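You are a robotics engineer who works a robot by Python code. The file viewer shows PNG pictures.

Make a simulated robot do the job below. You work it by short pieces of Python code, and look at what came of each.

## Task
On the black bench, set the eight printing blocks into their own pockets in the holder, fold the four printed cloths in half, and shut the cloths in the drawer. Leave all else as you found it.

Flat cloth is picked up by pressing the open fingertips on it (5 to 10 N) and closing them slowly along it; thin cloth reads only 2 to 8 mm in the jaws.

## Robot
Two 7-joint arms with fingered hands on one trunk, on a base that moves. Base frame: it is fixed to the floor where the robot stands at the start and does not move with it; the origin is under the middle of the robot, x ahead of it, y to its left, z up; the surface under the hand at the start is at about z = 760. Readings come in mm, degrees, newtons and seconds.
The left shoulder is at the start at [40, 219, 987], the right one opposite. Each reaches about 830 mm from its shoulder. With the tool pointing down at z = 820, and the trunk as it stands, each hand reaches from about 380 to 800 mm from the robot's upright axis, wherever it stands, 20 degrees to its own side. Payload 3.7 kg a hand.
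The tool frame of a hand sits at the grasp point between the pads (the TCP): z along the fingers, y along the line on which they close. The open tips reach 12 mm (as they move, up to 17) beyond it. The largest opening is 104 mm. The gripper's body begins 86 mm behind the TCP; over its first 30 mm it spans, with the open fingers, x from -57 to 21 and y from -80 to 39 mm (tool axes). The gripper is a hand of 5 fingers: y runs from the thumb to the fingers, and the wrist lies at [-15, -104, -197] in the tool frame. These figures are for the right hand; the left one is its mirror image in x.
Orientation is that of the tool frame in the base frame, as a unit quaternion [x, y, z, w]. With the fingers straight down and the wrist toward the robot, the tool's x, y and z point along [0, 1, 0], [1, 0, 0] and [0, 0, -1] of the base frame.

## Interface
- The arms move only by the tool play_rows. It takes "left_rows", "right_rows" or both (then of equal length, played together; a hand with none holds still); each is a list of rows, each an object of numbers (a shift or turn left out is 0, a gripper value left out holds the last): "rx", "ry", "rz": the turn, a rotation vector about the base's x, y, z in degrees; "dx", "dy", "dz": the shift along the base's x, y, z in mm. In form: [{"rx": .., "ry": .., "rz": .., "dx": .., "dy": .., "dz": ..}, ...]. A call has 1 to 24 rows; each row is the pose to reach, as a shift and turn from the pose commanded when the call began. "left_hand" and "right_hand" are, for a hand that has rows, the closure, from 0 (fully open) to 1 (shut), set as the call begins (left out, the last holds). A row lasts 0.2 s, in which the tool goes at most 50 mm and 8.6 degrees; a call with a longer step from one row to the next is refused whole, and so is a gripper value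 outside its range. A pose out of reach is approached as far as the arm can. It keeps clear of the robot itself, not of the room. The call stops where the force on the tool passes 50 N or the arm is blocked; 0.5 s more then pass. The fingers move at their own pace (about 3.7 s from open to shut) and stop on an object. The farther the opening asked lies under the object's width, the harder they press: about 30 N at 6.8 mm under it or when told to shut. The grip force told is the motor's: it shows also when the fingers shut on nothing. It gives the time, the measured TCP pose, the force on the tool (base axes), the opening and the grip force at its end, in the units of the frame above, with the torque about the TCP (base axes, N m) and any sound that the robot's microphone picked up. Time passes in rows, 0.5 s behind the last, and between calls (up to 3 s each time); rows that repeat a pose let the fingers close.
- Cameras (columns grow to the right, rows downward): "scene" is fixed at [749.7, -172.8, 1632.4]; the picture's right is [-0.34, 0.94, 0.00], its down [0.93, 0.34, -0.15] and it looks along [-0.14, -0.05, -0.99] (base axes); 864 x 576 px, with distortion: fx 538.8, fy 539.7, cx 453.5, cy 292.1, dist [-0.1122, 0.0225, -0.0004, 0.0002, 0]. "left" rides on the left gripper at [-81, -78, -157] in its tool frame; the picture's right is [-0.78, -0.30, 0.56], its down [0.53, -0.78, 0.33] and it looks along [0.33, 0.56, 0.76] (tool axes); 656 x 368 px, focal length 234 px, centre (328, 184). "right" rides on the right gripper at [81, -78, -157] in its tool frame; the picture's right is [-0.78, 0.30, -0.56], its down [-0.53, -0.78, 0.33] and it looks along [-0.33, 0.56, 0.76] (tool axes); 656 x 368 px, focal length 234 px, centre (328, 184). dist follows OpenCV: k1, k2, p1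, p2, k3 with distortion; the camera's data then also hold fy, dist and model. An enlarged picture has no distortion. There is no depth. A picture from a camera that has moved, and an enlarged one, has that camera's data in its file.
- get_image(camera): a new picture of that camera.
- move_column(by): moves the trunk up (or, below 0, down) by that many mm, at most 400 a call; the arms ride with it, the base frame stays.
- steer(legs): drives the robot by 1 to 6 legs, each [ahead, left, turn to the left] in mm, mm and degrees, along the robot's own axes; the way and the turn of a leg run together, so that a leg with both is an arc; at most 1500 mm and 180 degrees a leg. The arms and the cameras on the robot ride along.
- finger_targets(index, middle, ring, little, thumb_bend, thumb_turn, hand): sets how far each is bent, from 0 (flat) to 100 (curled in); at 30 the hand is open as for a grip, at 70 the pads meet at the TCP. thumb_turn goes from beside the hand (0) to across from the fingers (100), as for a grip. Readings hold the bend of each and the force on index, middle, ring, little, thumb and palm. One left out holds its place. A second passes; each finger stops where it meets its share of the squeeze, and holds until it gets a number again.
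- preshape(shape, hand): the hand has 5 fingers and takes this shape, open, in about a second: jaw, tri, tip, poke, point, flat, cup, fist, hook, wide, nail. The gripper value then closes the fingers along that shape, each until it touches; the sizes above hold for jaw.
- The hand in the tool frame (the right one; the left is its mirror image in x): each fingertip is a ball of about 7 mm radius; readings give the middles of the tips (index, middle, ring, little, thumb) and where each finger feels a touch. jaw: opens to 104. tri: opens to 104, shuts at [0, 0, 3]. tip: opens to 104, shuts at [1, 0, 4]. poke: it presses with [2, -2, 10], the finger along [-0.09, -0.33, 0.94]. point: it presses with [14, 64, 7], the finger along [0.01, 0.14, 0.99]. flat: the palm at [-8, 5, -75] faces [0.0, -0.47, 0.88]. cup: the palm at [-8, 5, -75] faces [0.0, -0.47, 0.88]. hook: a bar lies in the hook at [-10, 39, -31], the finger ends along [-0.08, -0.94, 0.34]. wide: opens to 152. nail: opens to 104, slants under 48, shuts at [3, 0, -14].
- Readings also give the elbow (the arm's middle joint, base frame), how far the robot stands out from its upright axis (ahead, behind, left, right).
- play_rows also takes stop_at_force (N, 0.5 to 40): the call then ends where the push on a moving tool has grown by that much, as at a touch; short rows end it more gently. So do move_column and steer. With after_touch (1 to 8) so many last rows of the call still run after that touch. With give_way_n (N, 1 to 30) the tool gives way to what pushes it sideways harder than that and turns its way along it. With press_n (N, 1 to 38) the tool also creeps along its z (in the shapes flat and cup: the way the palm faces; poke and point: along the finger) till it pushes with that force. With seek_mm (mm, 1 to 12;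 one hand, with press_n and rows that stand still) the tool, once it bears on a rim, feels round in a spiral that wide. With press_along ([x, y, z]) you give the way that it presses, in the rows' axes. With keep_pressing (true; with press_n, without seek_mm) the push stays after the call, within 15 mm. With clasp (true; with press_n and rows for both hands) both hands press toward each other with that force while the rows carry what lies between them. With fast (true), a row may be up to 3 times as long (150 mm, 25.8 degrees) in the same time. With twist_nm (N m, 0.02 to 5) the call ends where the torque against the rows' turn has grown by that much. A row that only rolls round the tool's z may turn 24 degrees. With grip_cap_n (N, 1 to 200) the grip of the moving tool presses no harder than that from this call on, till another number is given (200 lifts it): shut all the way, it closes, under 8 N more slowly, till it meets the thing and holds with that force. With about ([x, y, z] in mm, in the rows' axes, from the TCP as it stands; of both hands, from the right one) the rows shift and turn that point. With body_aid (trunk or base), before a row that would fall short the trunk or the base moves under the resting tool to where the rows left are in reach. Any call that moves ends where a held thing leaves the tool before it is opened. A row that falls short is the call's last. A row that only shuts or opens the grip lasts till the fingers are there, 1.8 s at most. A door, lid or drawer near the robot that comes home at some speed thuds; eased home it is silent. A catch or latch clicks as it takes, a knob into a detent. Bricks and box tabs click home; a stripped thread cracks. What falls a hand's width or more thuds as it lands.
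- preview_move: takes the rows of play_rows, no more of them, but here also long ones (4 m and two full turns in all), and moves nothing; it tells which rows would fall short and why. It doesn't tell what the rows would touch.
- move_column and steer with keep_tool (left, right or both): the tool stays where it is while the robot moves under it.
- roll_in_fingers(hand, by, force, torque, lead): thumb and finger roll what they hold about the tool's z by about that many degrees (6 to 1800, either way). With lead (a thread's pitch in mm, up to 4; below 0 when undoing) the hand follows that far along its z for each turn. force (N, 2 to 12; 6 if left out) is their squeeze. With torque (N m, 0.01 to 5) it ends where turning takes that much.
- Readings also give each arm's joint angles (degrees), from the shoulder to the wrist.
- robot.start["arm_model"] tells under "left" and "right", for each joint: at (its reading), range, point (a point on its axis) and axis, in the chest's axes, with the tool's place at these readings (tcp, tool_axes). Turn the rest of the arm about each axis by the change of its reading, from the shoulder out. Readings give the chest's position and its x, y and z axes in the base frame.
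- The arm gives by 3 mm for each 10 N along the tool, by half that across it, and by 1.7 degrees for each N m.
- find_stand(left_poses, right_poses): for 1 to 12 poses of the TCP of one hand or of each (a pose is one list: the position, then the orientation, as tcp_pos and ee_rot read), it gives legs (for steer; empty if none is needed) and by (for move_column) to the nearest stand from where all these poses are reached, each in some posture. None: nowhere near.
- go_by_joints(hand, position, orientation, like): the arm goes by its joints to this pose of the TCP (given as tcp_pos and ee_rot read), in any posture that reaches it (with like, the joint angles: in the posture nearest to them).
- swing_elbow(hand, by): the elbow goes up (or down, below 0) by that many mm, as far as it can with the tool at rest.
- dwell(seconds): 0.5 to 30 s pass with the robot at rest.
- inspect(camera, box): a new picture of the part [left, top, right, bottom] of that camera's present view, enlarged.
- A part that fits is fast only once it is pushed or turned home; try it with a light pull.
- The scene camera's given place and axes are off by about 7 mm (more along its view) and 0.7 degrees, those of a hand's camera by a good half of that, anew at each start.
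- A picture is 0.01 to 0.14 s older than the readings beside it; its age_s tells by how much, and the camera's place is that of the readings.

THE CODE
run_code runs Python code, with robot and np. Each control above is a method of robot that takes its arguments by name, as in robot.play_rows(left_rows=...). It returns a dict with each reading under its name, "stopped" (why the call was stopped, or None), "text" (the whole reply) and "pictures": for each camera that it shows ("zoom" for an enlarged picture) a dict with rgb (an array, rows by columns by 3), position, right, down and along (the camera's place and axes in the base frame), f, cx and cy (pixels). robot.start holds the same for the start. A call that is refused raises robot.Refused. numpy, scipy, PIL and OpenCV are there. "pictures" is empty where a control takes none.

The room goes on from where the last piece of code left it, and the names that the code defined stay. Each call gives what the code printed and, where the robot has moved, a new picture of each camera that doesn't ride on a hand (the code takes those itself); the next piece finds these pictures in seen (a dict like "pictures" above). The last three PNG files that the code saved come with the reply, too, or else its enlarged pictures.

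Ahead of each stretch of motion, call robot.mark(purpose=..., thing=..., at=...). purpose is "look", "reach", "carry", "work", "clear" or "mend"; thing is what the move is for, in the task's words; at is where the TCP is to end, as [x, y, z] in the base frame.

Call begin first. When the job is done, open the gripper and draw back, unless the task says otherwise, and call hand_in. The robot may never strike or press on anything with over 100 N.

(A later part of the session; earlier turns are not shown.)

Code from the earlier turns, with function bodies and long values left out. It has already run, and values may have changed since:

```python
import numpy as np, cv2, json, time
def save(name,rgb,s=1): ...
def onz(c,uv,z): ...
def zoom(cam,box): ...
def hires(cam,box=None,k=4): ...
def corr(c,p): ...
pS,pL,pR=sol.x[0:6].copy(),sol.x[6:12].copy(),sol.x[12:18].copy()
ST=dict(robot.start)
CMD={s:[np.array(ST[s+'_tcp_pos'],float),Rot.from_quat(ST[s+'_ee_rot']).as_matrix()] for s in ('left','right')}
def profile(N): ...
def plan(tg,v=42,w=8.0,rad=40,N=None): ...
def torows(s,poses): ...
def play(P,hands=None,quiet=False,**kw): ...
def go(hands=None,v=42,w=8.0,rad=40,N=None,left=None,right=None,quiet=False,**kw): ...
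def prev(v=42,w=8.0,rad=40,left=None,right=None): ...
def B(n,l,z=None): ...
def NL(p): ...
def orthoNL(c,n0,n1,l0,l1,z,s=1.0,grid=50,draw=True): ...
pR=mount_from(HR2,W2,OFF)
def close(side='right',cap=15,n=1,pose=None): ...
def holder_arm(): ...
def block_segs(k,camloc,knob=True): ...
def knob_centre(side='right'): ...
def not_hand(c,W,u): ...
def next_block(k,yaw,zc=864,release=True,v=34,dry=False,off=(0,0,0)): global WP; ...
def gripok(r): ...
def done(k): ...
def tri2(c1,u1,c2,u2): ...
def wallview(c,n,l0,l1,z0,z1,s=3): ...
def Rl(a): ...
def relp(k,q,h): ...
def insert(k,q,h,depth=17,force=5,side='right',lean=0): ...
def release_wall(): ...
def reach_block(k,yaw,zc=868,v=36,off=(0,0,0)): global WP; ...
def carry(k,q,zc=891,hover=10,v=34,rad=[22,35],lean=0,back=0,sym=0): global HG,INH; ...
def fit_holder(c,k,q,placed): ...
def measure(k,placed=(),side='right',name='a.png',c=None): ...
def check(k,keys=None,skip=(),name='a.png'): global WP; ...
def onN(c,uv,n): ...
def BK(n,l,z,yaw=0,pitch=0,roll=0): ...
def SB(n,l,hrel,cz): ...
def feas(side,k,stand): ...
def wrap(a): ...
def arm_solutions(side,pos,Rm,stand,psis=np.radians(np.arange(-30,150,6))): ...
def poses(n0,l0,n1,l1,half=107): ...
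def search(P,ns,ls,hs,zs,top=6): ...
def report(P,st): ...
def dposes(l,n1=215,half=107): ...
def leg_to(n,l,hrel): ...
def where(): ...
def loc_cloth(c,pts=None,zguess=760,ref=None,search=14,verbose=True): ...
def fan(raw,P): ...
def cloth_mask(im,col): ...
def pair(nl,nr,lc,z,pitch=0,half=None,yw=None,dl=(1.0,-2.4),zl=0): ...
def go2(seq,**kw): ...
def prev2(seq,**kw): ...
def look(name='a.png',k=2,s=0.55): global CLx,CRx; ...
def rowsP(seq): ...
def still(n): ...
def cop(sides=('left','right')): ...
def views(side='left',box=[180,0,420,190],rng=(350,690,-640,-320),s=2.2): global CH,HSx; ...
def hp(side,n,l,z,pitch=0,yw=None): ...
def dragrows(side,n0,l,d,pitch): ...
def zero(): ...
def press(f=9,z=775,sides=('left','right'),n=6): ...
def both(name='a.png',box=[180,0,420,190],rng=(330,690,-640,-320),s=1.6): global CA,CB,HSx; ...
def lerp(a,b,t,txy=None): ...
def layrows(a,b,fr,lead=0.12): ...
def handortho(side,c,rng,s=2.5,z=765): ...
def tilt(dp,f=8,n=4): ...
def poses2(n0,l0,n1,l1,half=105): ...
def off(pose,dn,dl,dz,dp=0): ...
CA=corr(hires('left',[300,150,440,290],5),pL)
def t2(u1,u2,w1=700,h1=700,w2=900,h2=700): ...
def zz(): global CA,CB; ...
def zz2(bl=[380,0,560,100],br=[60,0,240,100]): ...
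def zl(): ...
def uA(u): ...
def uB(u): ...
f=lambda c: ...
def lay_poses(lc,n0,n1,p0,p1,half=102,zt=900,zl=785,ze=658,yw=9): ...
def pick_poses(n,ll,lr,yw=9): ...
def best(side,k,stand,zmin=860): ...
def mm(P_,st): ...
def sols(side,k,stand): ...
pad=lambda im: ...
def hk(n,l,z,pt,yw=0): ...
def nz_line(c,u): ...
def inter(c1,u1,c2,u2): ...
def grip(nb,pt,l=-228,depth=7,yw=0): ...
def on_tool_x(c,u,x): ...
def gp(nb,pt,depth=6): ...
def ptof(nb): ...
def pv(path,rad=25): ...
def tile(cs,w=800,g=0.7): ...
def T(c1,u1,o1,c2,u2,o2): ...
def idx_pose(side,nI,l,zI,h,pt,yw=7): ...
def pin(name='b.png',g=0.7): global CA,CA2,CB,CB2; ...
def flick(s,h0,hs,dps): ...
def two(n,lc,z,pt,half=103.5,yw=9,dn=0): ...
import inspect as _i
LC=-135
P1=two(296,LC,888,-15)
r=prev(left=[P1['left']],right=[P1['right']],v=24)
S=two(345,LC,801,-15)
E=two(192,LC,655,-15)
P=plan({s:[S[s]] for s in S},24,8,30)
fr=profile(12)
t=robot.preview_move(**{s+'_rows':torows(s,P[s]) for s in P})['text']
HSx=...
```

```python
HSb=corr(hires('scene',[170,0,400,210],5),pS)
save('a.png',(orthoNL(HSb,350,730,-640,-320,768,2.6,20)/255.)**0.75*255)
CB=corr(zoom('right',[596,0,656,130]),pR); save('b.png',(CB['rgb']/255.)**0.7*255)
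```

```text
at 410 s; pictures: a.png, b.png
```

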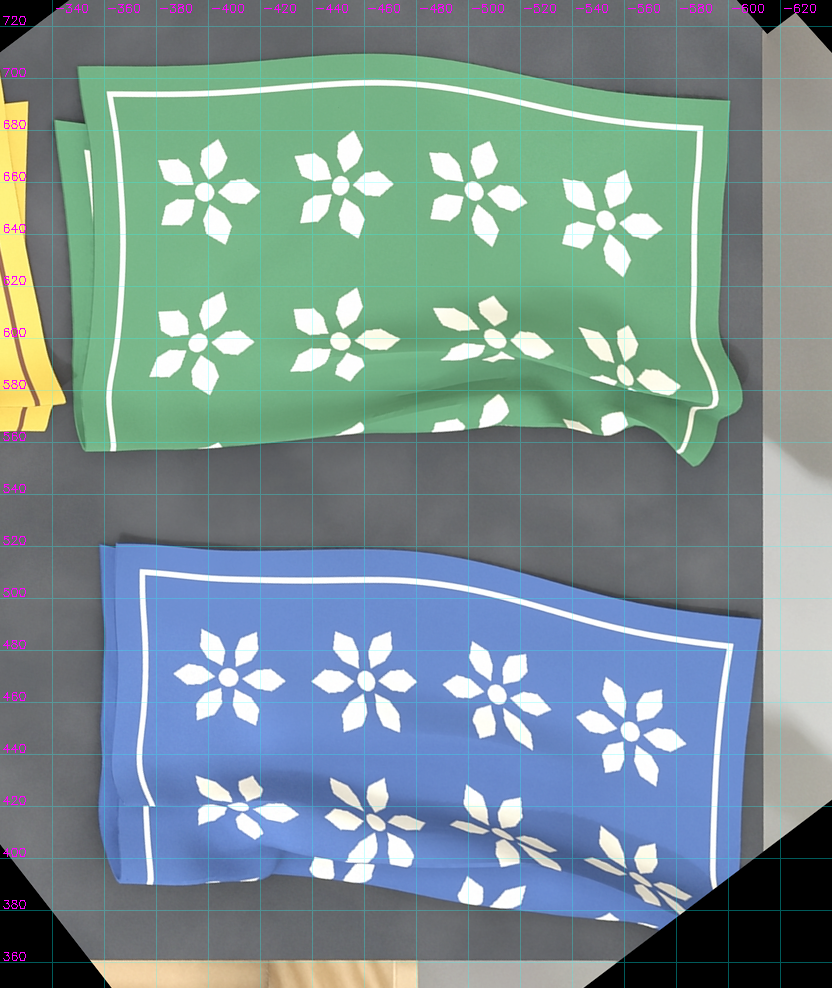

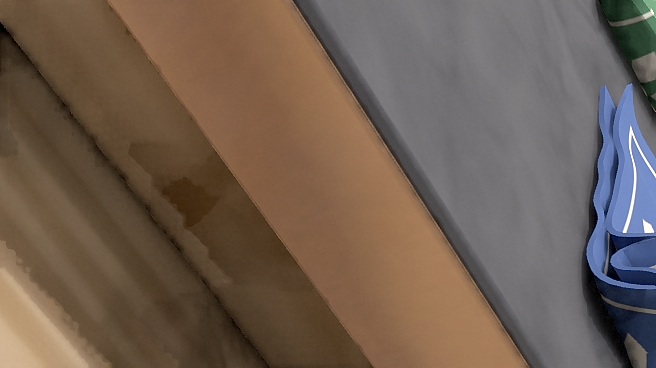

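```python
def pk(nl,ll,nr,lr,yw=9,rot=0):
    return [('left',hp('left',nl,ll,775,0,yw-rot)),('left',hp('left',nl,ll,915,-8,yw-rot)),('right',hp('right',nr,lr,775,0,yw+rot)),('right',hp('right',nr,lr,915,-8,yw+rot))]
def ly(lc,half=100,yw=9):
    return [(s,k[s]) for k in (two(335,lc,915,-15,half,yw),two(345,lc,801,-15,half,yw),two(192,lc,657,-15,half,yw)) for s in ('left','right')]
st=(-104,-254,-2.9,1099)
report(pk(412,-381,393,-580,9,-3)+ly(-328),st)
report(pk(565,-118,577,-322),st)
report(pk(570,-376,578,-575),st)
```

```text
stand (-104, -254, -2.9, 1099)
   l [ 412. -381.] 775.0 m 25 [80, 2, -101, 79, -136, 69, -98] [257, -64, 1038]
   l [ 412. -381.] 915.0 m 25 [94, 2, -90, 77, -113, 78, -111] [263, -62, 1119]
   r [ 393. -580.] 775.0 m 41 [22, 41, -16, 103, 39, -74, 13] [23, -686, 882]
   r [ 393. -580.] 915.0 m 42 [83, 63, -76, 102, 75, -72, 31] [70, -757, 1084]
   l [ 335. -228.] 915.0 m 33 [98, 30, -94, 111, -104, 80, -103] [234, 92, 1139]
   r [ 335. -428.] 915.0 m 30 [85, 48, -78, 114, 74, -84, 54] [140, -708, 1085]
   l [ 345. -228.] 801.0 m 37 [81, 30, -95, 107, -121, 75, -103] [235, 88, 1054]
   r [ 345. -428.] 801.0 m 34 [64, 45, -72, 110, 57, -78, 51] [128, -698, 1000]
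   l [ 192. -228.] 657.0 m 16 [80, 17, -131, 120, -148, 67, -58] [251, 25, 1034]
   r [ 192. -428.] 657.0 m 19 [-8, 25, -23, 125, 14, -85, 22] [-104, -598, 807]
stand (-104, -254, -2.9, 1099)
   l [ 565. -118.] 775.0 m 27 [69, 28, -76, 65, -130, 54, -143] [225, 81, 1001]
   l [ 565. -118.] 915.0 m 23 [99, 26, -102, 60, -92, 60, -149] [244, 68, 1139]
   r [ 577. -322.] 775.0 m 15 [56, -8, -21, 45, 8, -64, 10] [197, -438, 940]
   r [ 577. -322.] 915.0 m 9 [75, -12, -11, 35, 7, -82, 6] [232, -420, 1039]
stand (-104, -254, -2.9, 1099)
   l [ 570. -376.] 775.0 m -99 None None
   l [ 570. -376.] 915.0 m -99 None None
   r [ 578. -575.] 775.0 m 14 [59, 0, 31, 43, -6, -67, -35] [205, -498, 952]
   r [ 578. -575.] 915.0 m 8 [78, 3, 28, 33, -13, -83, -28] [236, -514, 1052]
at 410 s; pictures: none, as the robot has not moved
```

```python
robot.mark(purpose='clear',thing='red printed cloth',at=B(200,LC-103.5,705).round().tolist())
P={s:[off(tuple(CMD[s]),dn,0,dz) for dn,dz in ((0,0.5),(0,2),(0,5),(1,12),(3,28),(8,50))] for s in ('left','right')}
save0=dict(CMD)
# preview of the way on from the end of the release
HB={'left':hp('left',410,-381,806,1,12),'right':hp('right',391,-580,806,1,6)}
W1=two(235,-165,775,-15); W2=two(330,-350,835,-8)
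play(P,hands={'left':0.76,'right':0.76},quiet=True)
r=prev(left=[W1['left'],W2['left'],HB['left']],right=[W1['right'],W2['right'],HB['right']],v=44,rad=50)
if 'every row is in reach' in r['text']:
    robot.mark(purpose='reach',thing='blue printed cloth',at=B(391,-580,776).round().tolist())
    go(left=[W1['left'],W2['left'],HB['left']],right=[W1['right'],W2['right'],HB['right']],v=44,rad=50,hands={'left':0.6,'right':0.6},quiet=True)
where(); look('c.png'); pin()
HSx=corr(hires('scene',[380,0,680,220],4),pS); save('a.png',(orthoNL(HSx,120,420,-360,100,640,2.0,20)/255.)**0.8*255)
```

```text
12 rows: every row is in reach
left fingertips at the last pose, as now bent (base frame): [[296.0, -496.0, 803.0], [278.0, -477.0, 855.0], [284.0, -460.0, 862.0], [288.0, -450.0, 869.0], [260.0, -475.0, 803.0]]
right fingertips at the last pose, as now bent (base frame): [[221.0, -674.0, 803.0], [196.0, -677.0, 853.0], [188.0, -693.0, 861.0], [185.0, -704.0, 868.0], [181.0, -666.0, 803.0]]
base [-104. -254.] -2.9 chest z 1100.0 out [560.0, 380.0, 280.0, 580.0]
left nlz [ 409.8 -381.6  806.2] ypr [-11.9   0.6   0.3] F [ 0.1 -0.5  0.2] w 42.6 gf 0.1 ff [0.0, 0.0, 0.1, 0.0, 0.0, 0.0] q [84, 4, -100, 85, -134, 72, -96] el [ 266.  -58. 1063.]
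right nlz [ 391.4 -580.2  806.3] ypr [6.  0.8 0.1] F [-0.2  0.   0. ] w 41.0 gf 0.1 ff [0.1, 0.1, 0.0, 0.0, 0.1, 0.0] q [60, 66, -71, 108, 52, -54, 40] el [  41. -766. 1031.]
at 416 s; pictures: scene, c.png, b.png, a.png
```

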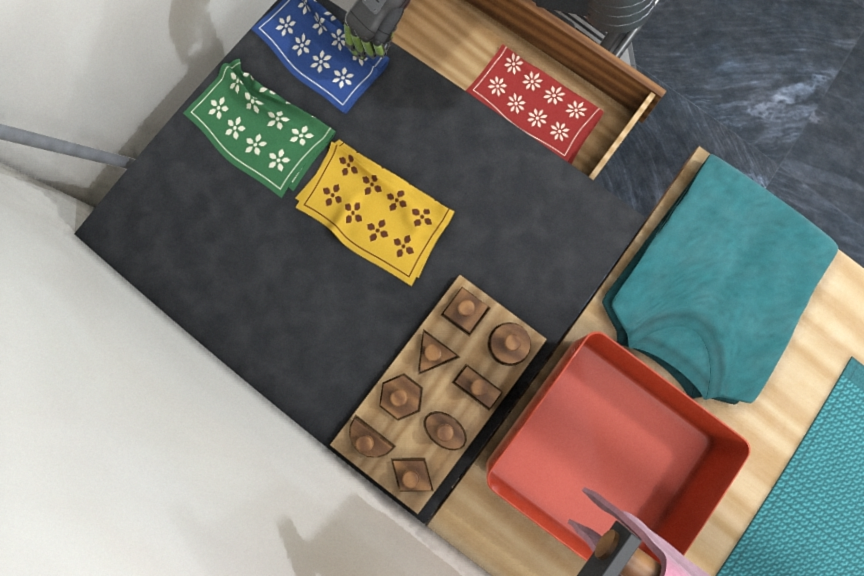

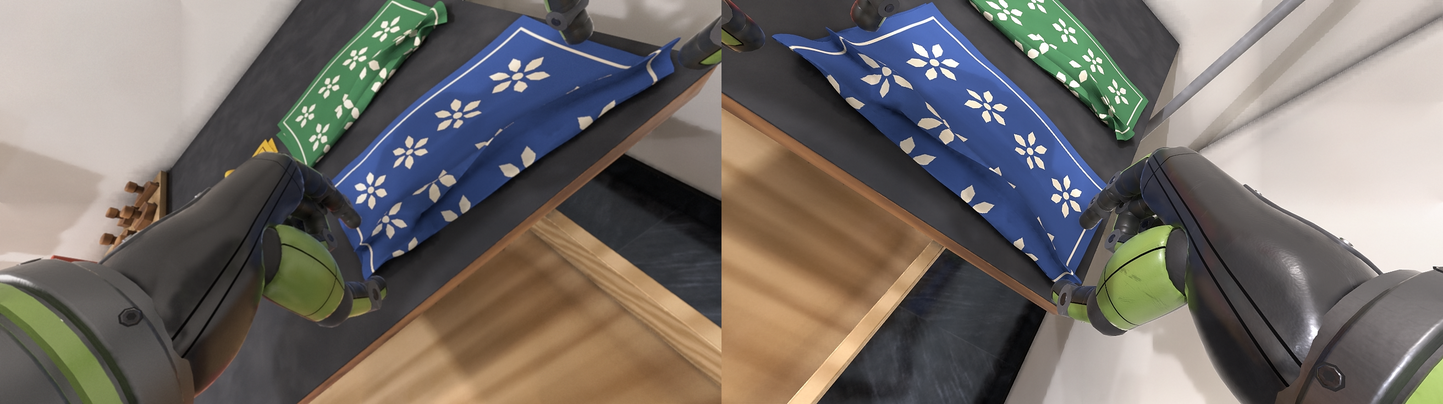

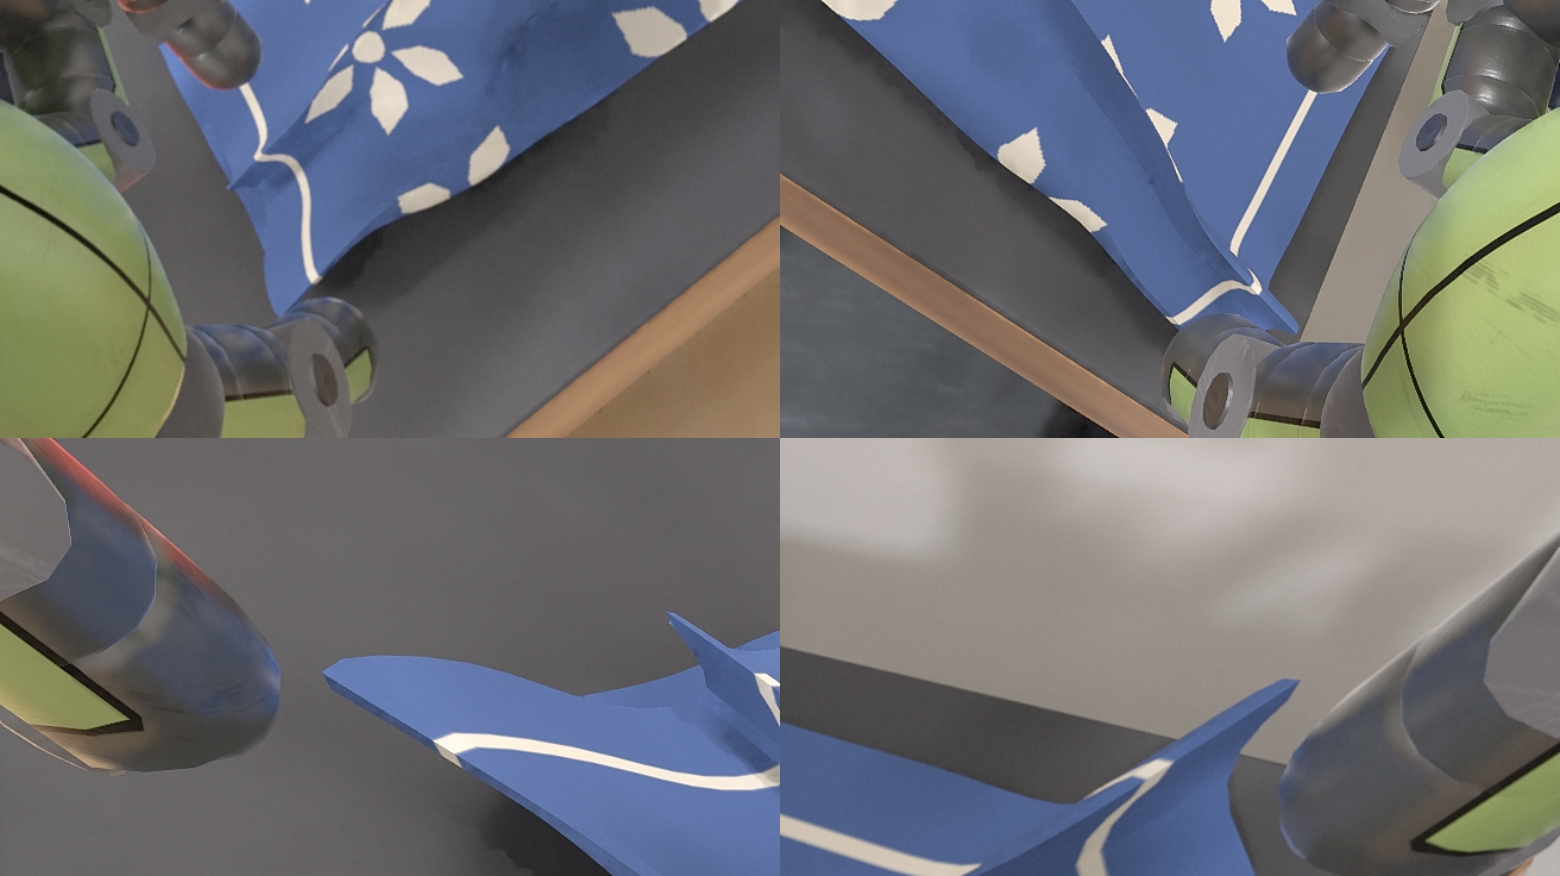

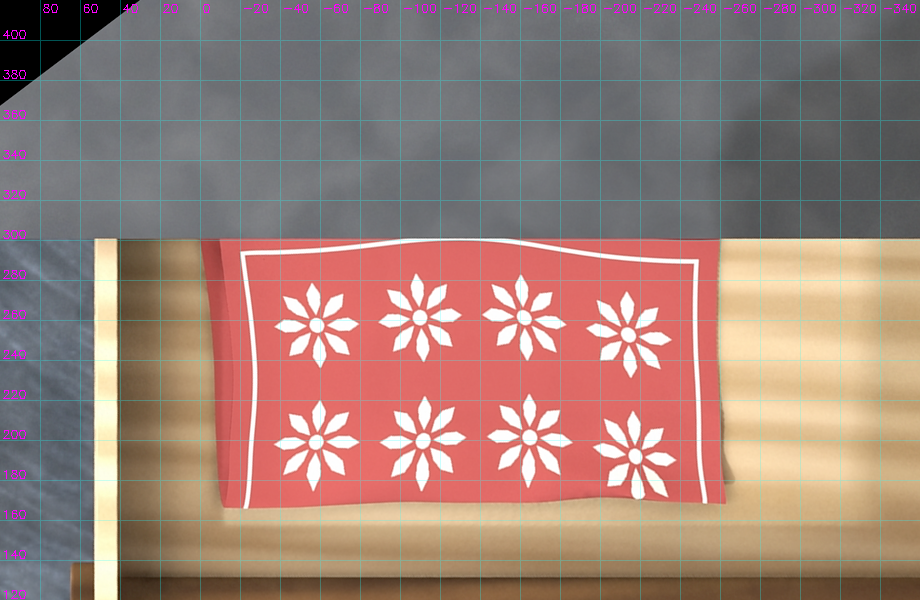

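```python
A1=corr(zoom('left',[300,180,420,280]),pL); A2=corr(zoom('right',[30,5,150,105]),pR)
B1=corr(zoom('left',[530,5,650,105]),pL); B2=corr(zoom('right',[246,185,366,285]),pR)
print([c['rgb'].shape for c in (A1,A2,B1,B2)])
def gridimg(c,k=1.6,g=0.7):
    im=cv2.resize(((c['rgb']/255.)**g*255).astype(np.uint8),None,fx=k,fy=k,interpolation=cv2.INTER_CUBIC); im=np.ascontiguousarray(im)
    return im
def proj_nl(c,n,l,z):
    X=B(n,l,z)-np.asarray(c['position']); d=X@np.asarray(c['along']); return np.array([c['cx']+c['f']*(X@np.asarray(c['right']))/d,c['cy']+c['f']*(X@np.asarray(c['down']))/d])
ims=[gridimg(c) for c in (A1,A2,B1,B2)]
save('b.png',np.vstack([np.hstack(ims[:2]),np.hstack(ims[2:])]))
print(ims[0].shape)
```

```text
[(368, 656, 3), (368, 656, 3), (368, 656, 3), (368, 656, 3)]
(589, 1050, 3)
at 416 s; pictures: none, as the robot has not moved
```

View /tmp/b.png

```text
The path /tmp/b.png does not exist. Please provide a valid path.
```

```python
import os
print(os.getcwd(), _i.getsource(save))
big=np.vstack([np.hstack(ims[:2]),np.hstack(ims[2:])])
save('e.png',big,0.75)
```

```text
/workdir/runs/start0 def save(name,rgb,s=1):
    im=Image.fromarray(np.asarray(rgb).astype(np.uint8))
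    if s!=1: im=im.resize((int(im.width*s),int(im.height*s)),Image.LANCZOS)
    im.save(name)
at 416 s; pictures: e.png
```

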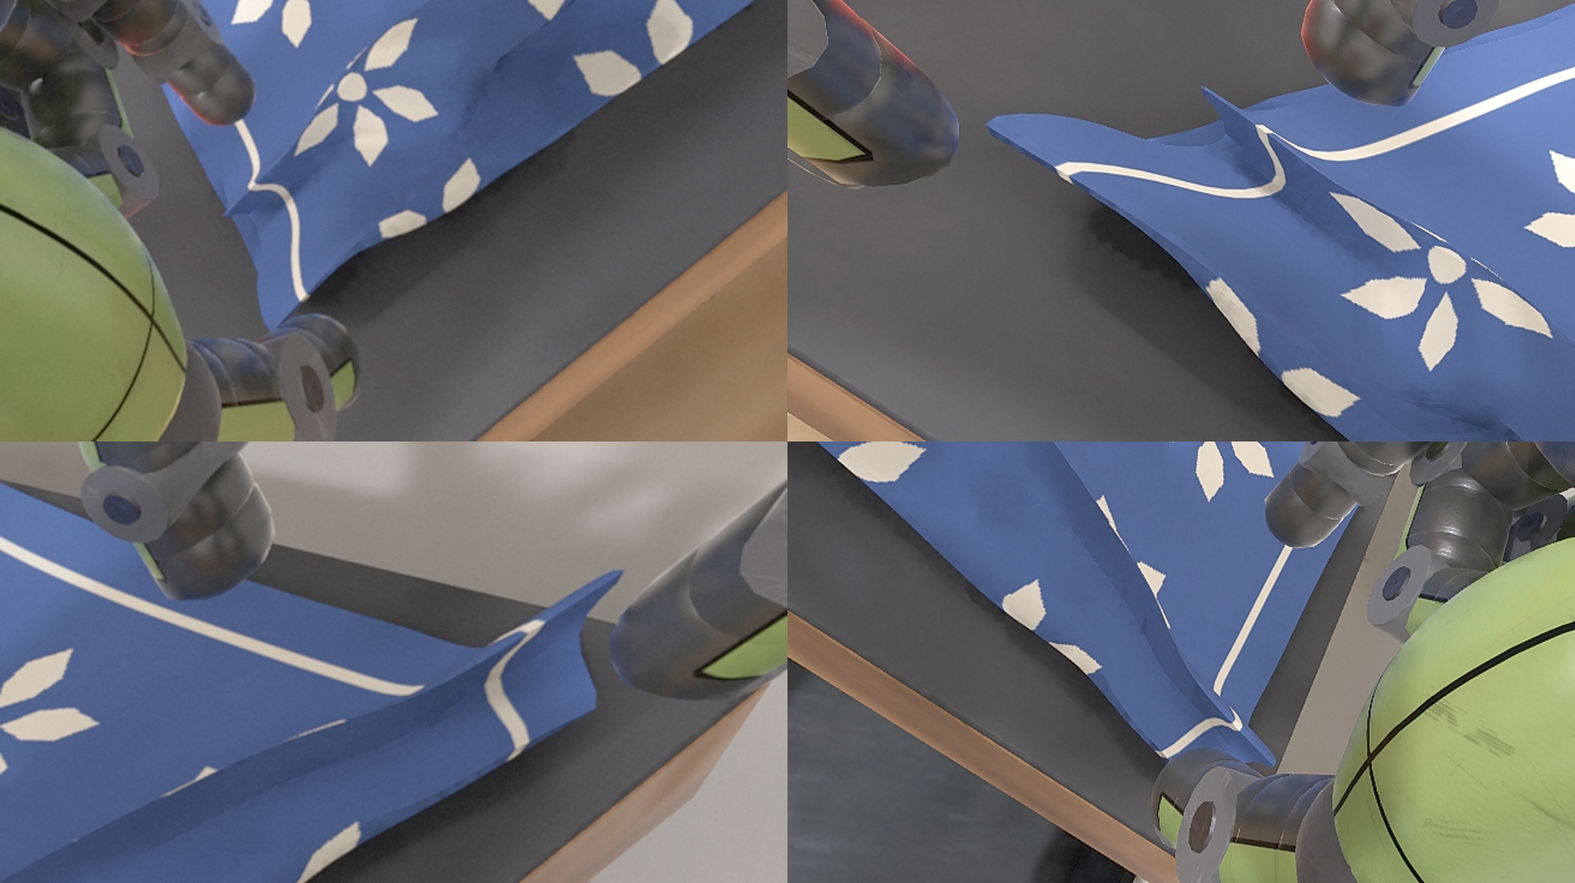

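```python
def TT(c1,u1,c2,u2,o1,o2,k=1.2):
    X,e=tri2(c1,(np.array(u1,float)-o1)/k,c2,(np.array(u2,float)-o2)/k); return np.r_[NL(X),X[2]].round(1),round(e,1)
o00,o10,o01,o11=np.array([0,0]),np.array([787.5,0]),np.array([0,441.7]),np.array([787.5,441.7])
for nm,u1,u2 in [('ridge corner',(224,215),(1203,88)),('line ridge top',(252,187),(1263,127)),('line crease',(305,298),(1063,170)),('crease corner',(272,330),(988,124)),('flower',(351,86),(1447,265)),('petal',(380,234),(1215,281)),('petal2',(471,158),(1283,372))]:
    print(nm,TT(A1,u1,A2,u2,o00,o10))
for nm,u1,u2 in [('peak',(622,571),(1274,762)),('line top',(540,624),(1238,725)),('line bottom',(513,758),(1163,755)),('petal',(359,823),(1100,668))]:
    print(nm,TT(B1,u1,B2,u2,o01,o11))
for s in ('left','right'):
    print(s,[np.r_[NL(t),t[2]].round(1).tolist() for t in np.array(ST[s+'_fingertips'])[[0,4]]] if s+'_fingertips' in ST else [k for k in ST if k.startswith(s)])
```

```text
ridge corner (array([ 434.9, -357.8,  766.7]), np.float64(0.2))
line ridge top (array([ 435.1, -367.7,  767.8]), np.float64(0.5))
line crease (array([ 404.7, -366.2,  770.9]), np.float64(0.7))
crease corner (array([ 404.7, -355.4,  769.3]), np.float64(0.1))
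flower (array([ 435.3, -400.6,  769.4]), np.float64(0.1))
petal (array([ 406.2, -386.4,  767.4]), np.float64(1.2))
petal2 (array([ 392.7, -414.8,  788.8]), np.float64(3.7))
peak (array([ 383.6, -603.3,  779.3]), np.float64(1.5))
line top (array([ 385.3, -592.8,  780. ]), np.float64(1.5))
line bottom (array([ 381. , -591.3,  755.6]), np.float64(1.5))
petal (array([ 385.6, -567.9,  764.3]), np.float64(0.8))
left [[-8.5, 27.1, 4.6], [8.9, -27.6, 2.6]]
right [[-8.5, 26.6, 3.9], [8.4, -27.3, 2.7]]
at 416 s; pictures: none, as the robot has not moved
```

```python
def RZ(c,u,o,z,k=1.2):
    X=onz(c,[(np.array(u,float)-o)/k],z)[0]; return np.r_[NL(X),z].round(1)
for nm,u,z in [('line ridge top',(252,187),775),('line crease',(305,298),777),('ridge foot far',(258,165),766),('crease -386',(380,234),772),('flower',(351,86),776)]: print(nm,RZ(A1,u,o00,z))
for nm,u,z in [('line top',(1238,725),785),('line bottom',(1163,755),763),('line foot far',(1218,692),766),('edge',(1130,715),763),('ridge',(1180,650),782)]: print(nm,RZ(B2,u,o11,z))
# bench edge as seen by each hand camera
print('edge L',RZ(A1,(478,440),o00,760),RZ(A1,(787,192),o00,760)); print('edge R',RZ(B2,(788,612),o11,760),RZ(B2,(1160,843),o11,760))
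```

```text
line ridge top [ 430.3 -370.6  775. ]
line crease [ 401.4 -368.7  777. ]
ridge foot far [ 439.1 -371.1  766. ]
crease -386 [ 403.4 -387.8  772. ]
flower [ 431.1 -402.1  776. ]
line top [ 383.9 -590.6  785. ]
line bottom [ 379.2 -588.6  763. ]
line foot far [ 395.5 -592.3  766. ]
edge [ 382.1 -578.5  763. ]
ridge [ 390.8 -574.8  782. ]
edge L [ 364.4 -377.3  760. ] [ 364.1 -449.8  760. ]
edge R [ 364.3 -515.1  760. ] [ 365.5 -597.3  760. ]
at 416 s; pictures: none, as the robot has not moved
```

```python
G={'left':hp('left',419,-382,776.5,1,12),'right':hp('right',390,-580,777.5,1,6)}
go(left=[G['left']],right=[G['right']],v=14,quiet=True); where(); zero()
robot.mark(purpose='reach',thing='blue printed cloth',at=B(390,-580,777).round().tolist())
pin('a.png')
```

```text
base [-104. -254.] -2.9 chest z 1100.0 out [570.0, 380.0, 280.0, 570.0]
left nlz [ 418.8 -382.   776.3] ypr [-12.1   0.6   0.3] F [ 0.2 -0.8  0.3] w 42.6 gf 0.1 ff [0.0, 0.1, 0.0, 0.1, 0.0, 0.0] q [81, 2, -102, 81, -136, 68, -96] el [ 264.  -64. 1046.]
right nlz [ 390.2 -579.7  777.6] ypr [6.  0.8 0.1] F [ 0.   0.2 -0.2] w 41.0 gf 0.0 ff [0.0, 0.0, 0.1, 0.0, 0.1, 0.0] q [56, 65, -72, 106, 49, -51, 41] el [  42. -763. 1021.]
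at 417 s; pictures: scene, a.png
```

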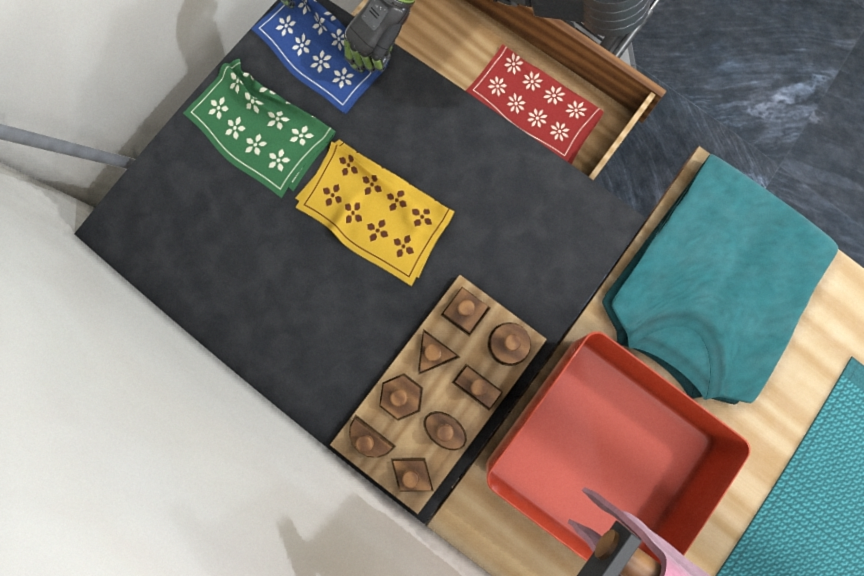

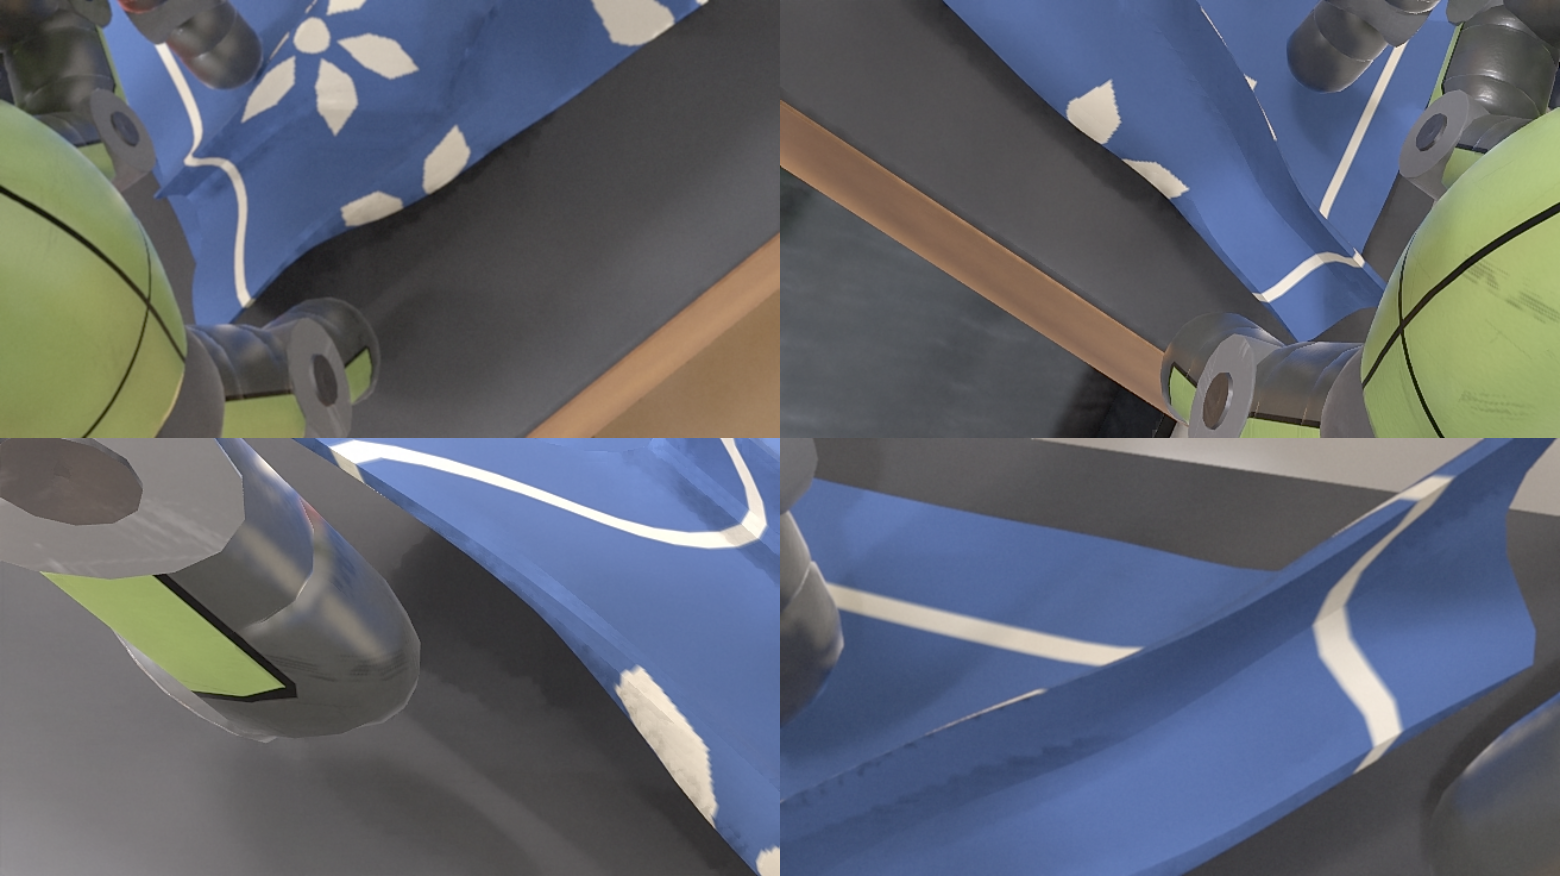

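```python
k2=780/656
def T2(c1,u1,o1,c2,u2,o2):
    X,e=tri2(c1,(np.array(u1,float)-o1)/1.2,c2,(np.array(u2,float)-o2)/k2); return np.r_[NL(X),X[2]].round(1),round(e,2)
for nm,u1,u2 in [('line ridge top',(251,188),(188,161)),('ridge corner',(224,215),(155,196)),('line crease',(305,298),(247,303)),('flower',(351,86),(311,35)),('petal tip',(370,166),(335,135)),('petal2 tip',(471,158),(457,125))]: print(nm,T2(A1,u1,o00,CA,u2,o00))
for nm,u1,u2 in [('line top',(1238,727),(1360,263)),('line bottom',(1163,755),(1260,298)),('petal',(1038,579),(1112,80))]: print(nm,T2(B2,u1,o11,CB,u2,np.array([780,0])))
```

```text
line ridge top (array([ 435. , -367.3,  767.5]), np.float64(0.14))
ridge corner (array([ 434.7, -358. ,  767.2]), np.float64(0.09))
line crease (array([ 402.1, -368.1,  775.5]), np.float64(0.11))
flower (array([ 436.1, -400.3,  768.1]), np.float64(0.24))
petal tip (array([ 422.3, -391.3,  760.5]), np.float64(0.15))
petal2 tip (array([ 403.4, -411.6,  770.2]), np.float64(0.17))
line top (array([ 385.2, -592.9,  780.9]), np.float64(0.5))
line bottom (array([ 380.9, -590.8,  757.8]), np.float64(0.27))
petal (array([ 392.8, -547.9,  766.4]), np.float64(0.32))
at 417 s; pictures: none, as the robot has not moved
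```

```python
G={'left':hp('left',420,-382,772,1,12),'right':hp('right',390,-580,774,1,6)}
play({s:[G[s]] for s in G},quiet=True); where(); cop()
pin('a.png')
```

```text
base [-104. -254.] -2.9 chest z 1100.0 out [570.0, 380.0, 280.0, 570.0]
left nlz [ 419.4 -382.3  774. ] ypr [-12.1   0.8   0.3] F [-0.1 -0.3  3.3] w 42.6 gf 0.1 ff [0.1, 0.0, 0.0, 0.0, 0.1, 0.0] q [81, 2, -102, 80, -136, 68, -96] el [ 264.  -64. 1045.]
right nlz [ 390.5 -579.8  774.2] ypr [ 6.1  0.7 -0. ] F [ 0.1  0.3 -0.2] w 41.0 gf 0.1 ff [0.0, 0.0, 0.0, 0.1, 0.1, 0.0] q [56, 64, -72, 106, 49, -51, 41] el [  41. -763. 1020.]
left F [-0.2  0.6  3. ] T [-0.11 -0.1  -0.01] centre of pressure n,l [ 43. -24.]
right F [0.1 0.1 0. ] T [-0.01 -0.01 -0.01] centre of pressure n,l [ 23. -16.]
at 418 s; pictures: scene, a.png
```

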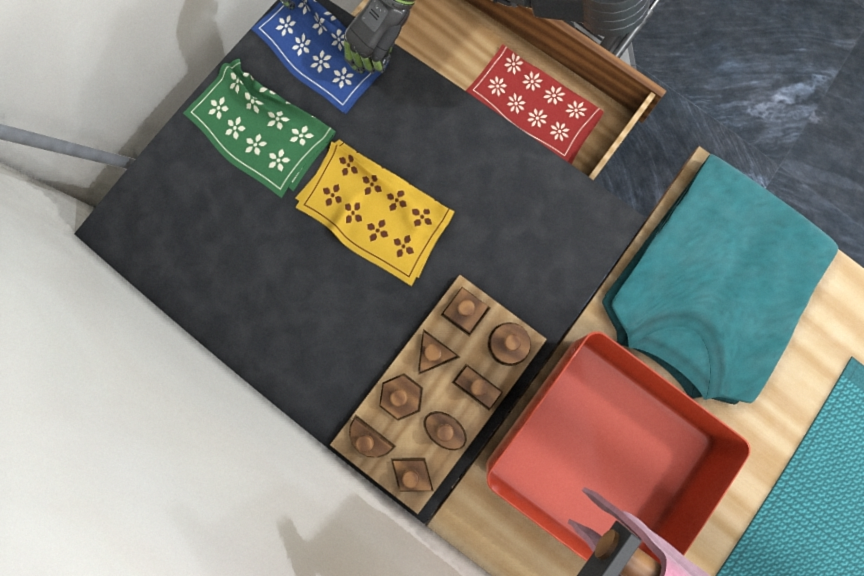

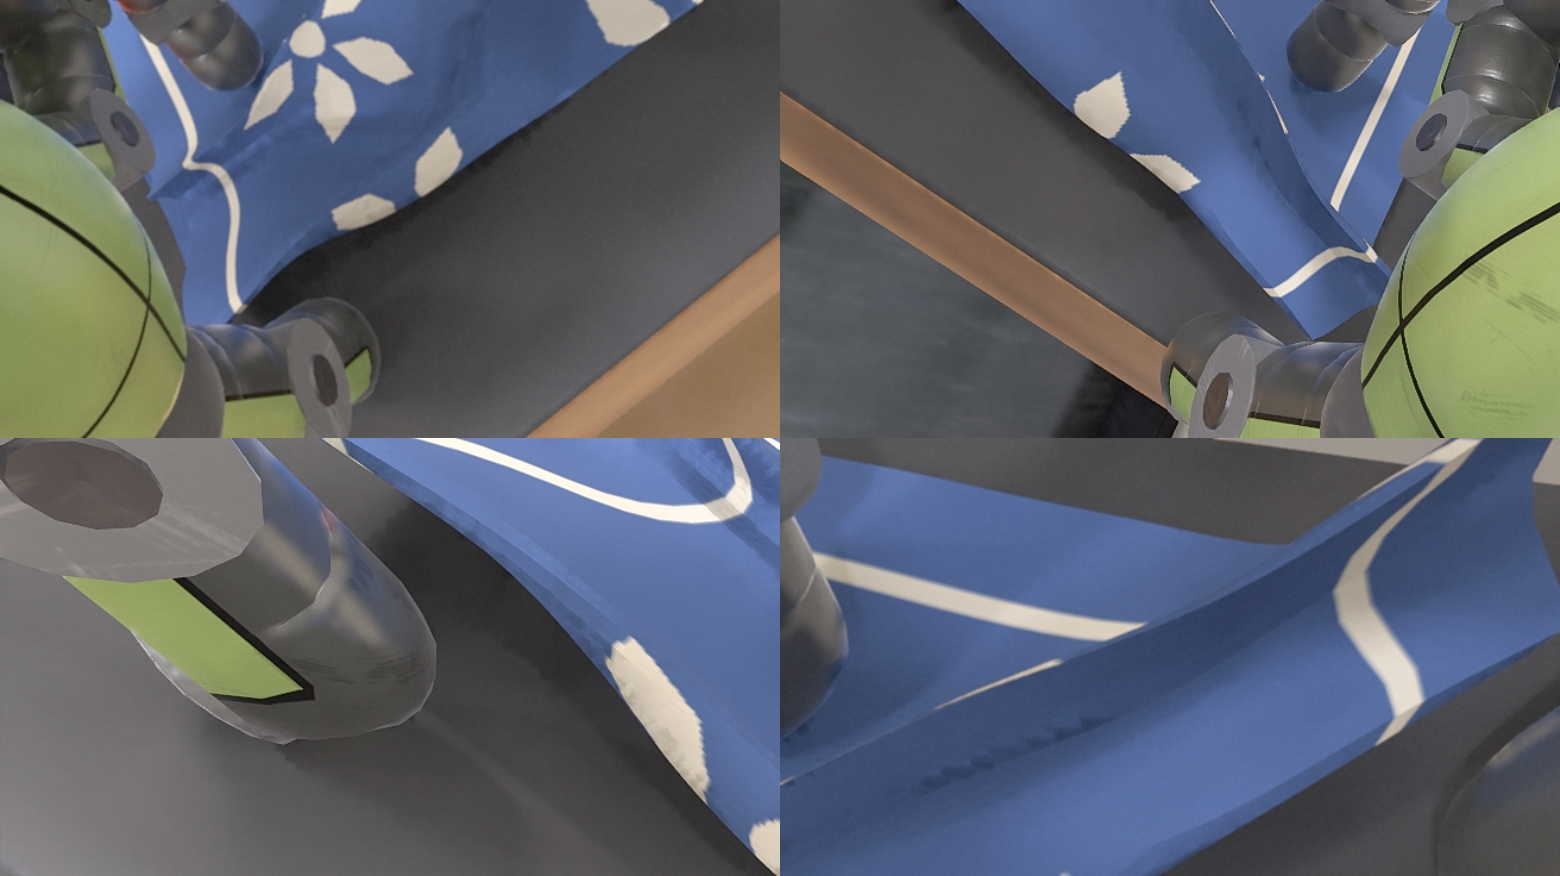

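```python
G={'left':hp('left',419.5,-382,774.8,1,12),'right':hp('right',390,-580,774.2,1,6)}
r=play({s:[G[s]]*8 for s in G},hands={'left':1.0,'right':1.0},grip_cap_n=11,quiet=True); where(); cop()
pin('a.png'); look('c.png')
```

```text
base [-104. -254.] -2.9 chest z 1100.0 out [570.0, 380.0, 280.0, 570.0]
left nlz [ 418.8 -382.5  775.7] ypr [-12.1   0.8   0.3] F [ 0.3 -0.3  1.8] w 0.0 gf 11.1 ff [0.1, 0.1, 0.0, 0.1, 0.1, 0.1] q [81, 2, -102, 81, -136, 68, -96] el [ 264.  -64. 1046.]
right nlz [ 390.7 -579.8  774.3] ypr [ 6.   0.7 -0. ] F [0.2 0.3 0.1] w 0.0 gf 10.4 ff [0.0, 0.0, 0.0, 0.0, 0.0, 0.0] q [56, 64, -72, 106, 49, -51, 41] el [  41. -763. 1020.]
left F [0.2 0.4 1.5] T [-0.04  0.01  0.  ] centre of pressure n,l [  1. -31.]
right F [0.2 0.  0.3] T [ 0.03 -0.01  0.01] centre of pressure n,l [-3. 62.]
at 420 s; pictures: scene, a.png, c.png
```

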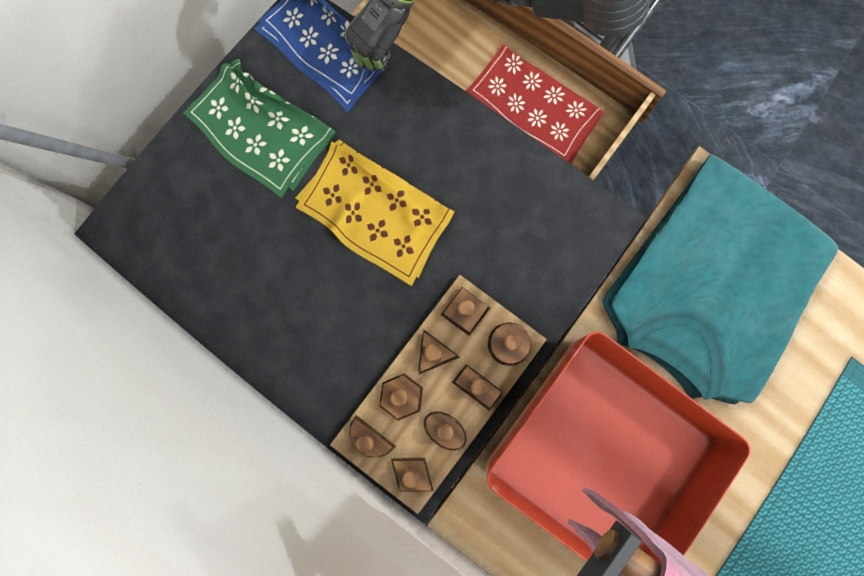

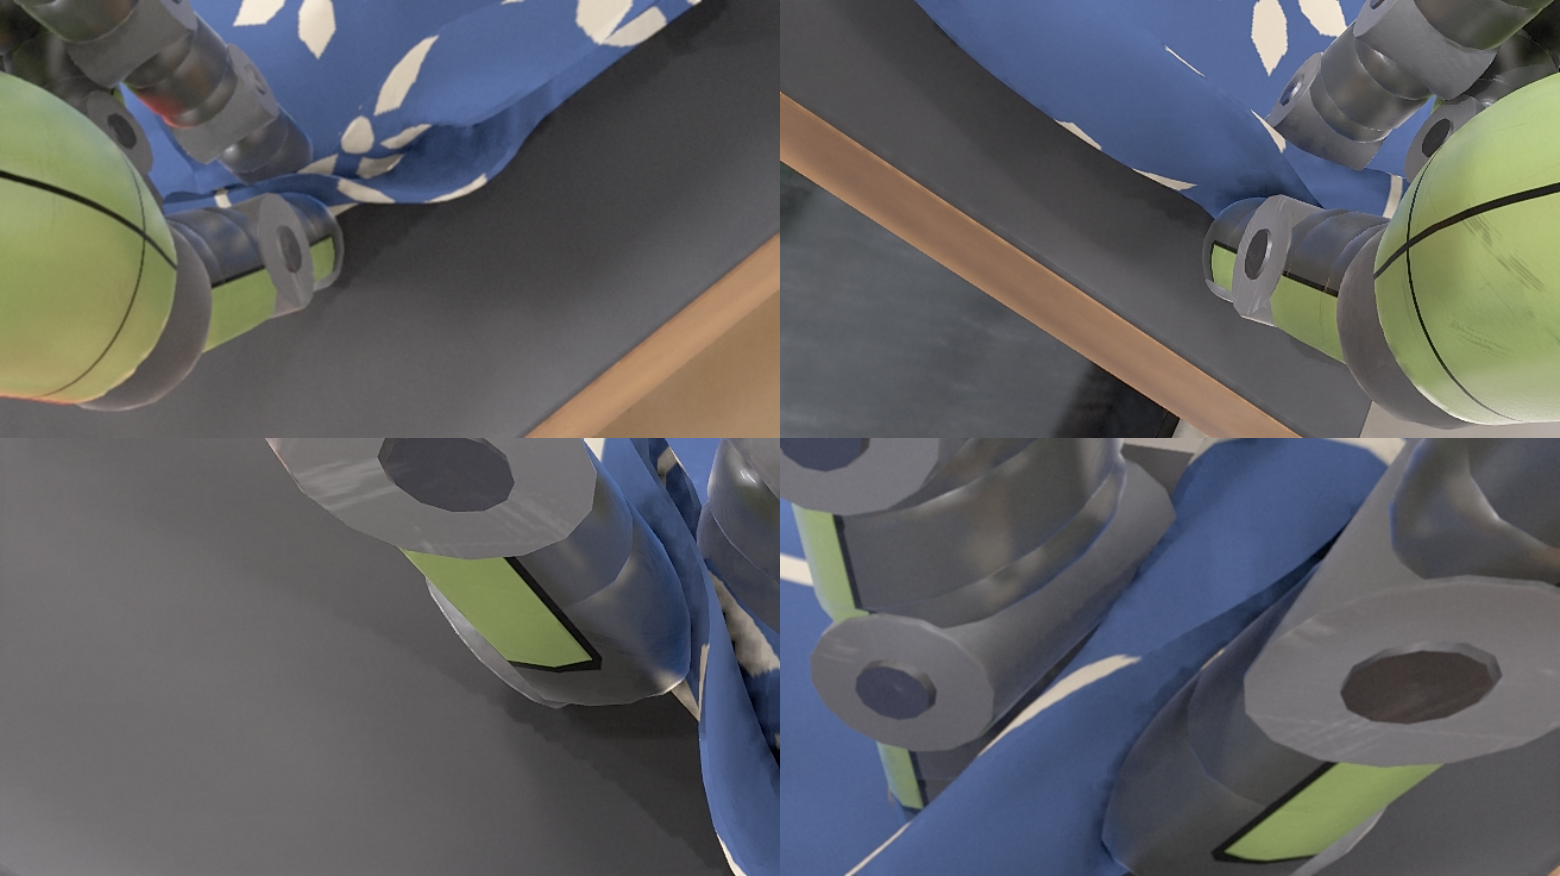

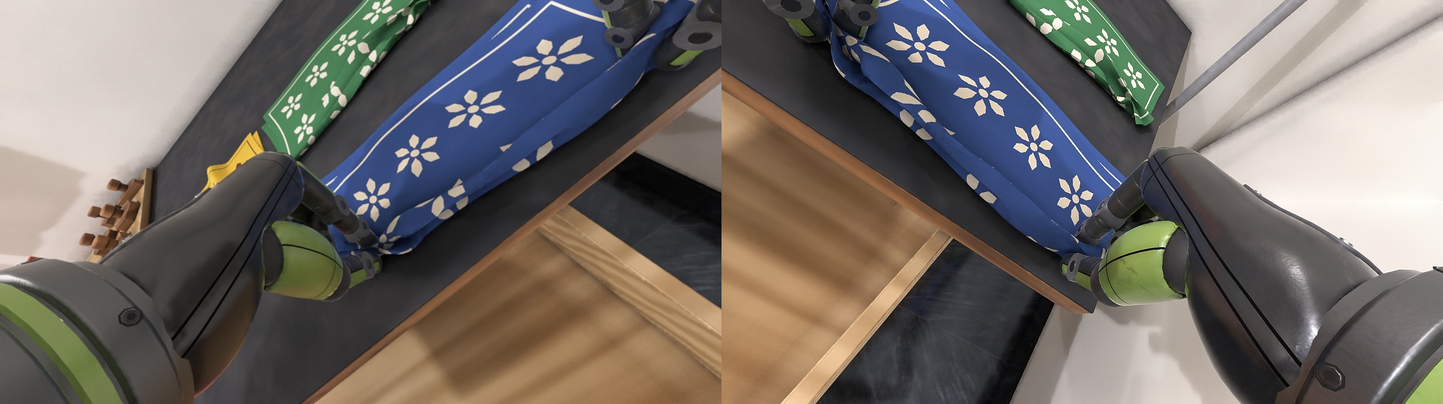

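```python
LC=-328
robot.mark(purpose='carry',thing='blue printed cloth',at=B(192,LC-100,658).round().tolist())
W0={'left':hp('left',419,-382,800,-2,12),'right':hp('right',391,-580,799,-2,6)}
W1={'left':hp('left',412,-370,925,-10,10.5),'right':hp('right',396,-569.5,925,-10,7.5)}
W2=two(338,LC,918,-15,100,9)
WL=[w['left'] for w in (W0,W1,W2)]; WR=[w['right'] for w in (W0,W1,W2)]
r=prev(left=WL,right=WR,v=26,rad=30)
if 'every row is in reach' in r['text']:
    go(left=WL,right=WR,v=26,rad=30,quiet=True); where(); look('c.png'); pin('b.png')
```

```text
14 rows: every row is in reach
left fingertips at the last pose, as now bent (base frame): [[255.0, -325.0, 913.0], [268.0, -313.0, 969.0], [275.0, -297.0, 977.0], [280.0, -288.0, 983.0], [244.0, -315.0, 917.0]]
right fingertips at the last pose, as now bent (base frame): [[199.0, -508.0, 913.0], [205.0, -521.0, 970.0], [200.0, -538.0, 978.0], [200.0, -549.0, 983.0], [186.0, -508.0, 917.0]]
base [-104. -254.] -2.9 chest z 1099.2 out [510.0, 380.0, 430.0, 510.0]
left nlz [ 338.  -227.8  919.2] ypr [ -9.1 -15.   -2.2] F [ 0.3 -0.6 -0.1] w 0.0 gf 10.6 ff [0.0, 0.0, 0.1, 0.0, 0.0, 0.0] q [95, 32, -88, 112, -106, 85, -104] el [ 240.   91. 1123.]
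right nlz [ 337.9 -427.8  918.8] ypr [  9.4 -14.8   2.6] F [0.1 1.  0.5] w 0.0 gf 11.0 ff [0.0, 0.0, 0.0, 0.1, 0.0, 0.0] q [79, 46, -70, 114, 72, -90, 53] el [ 147. -704. 1063.]
at 424 s; pictures: scene, c.png, b.png
```

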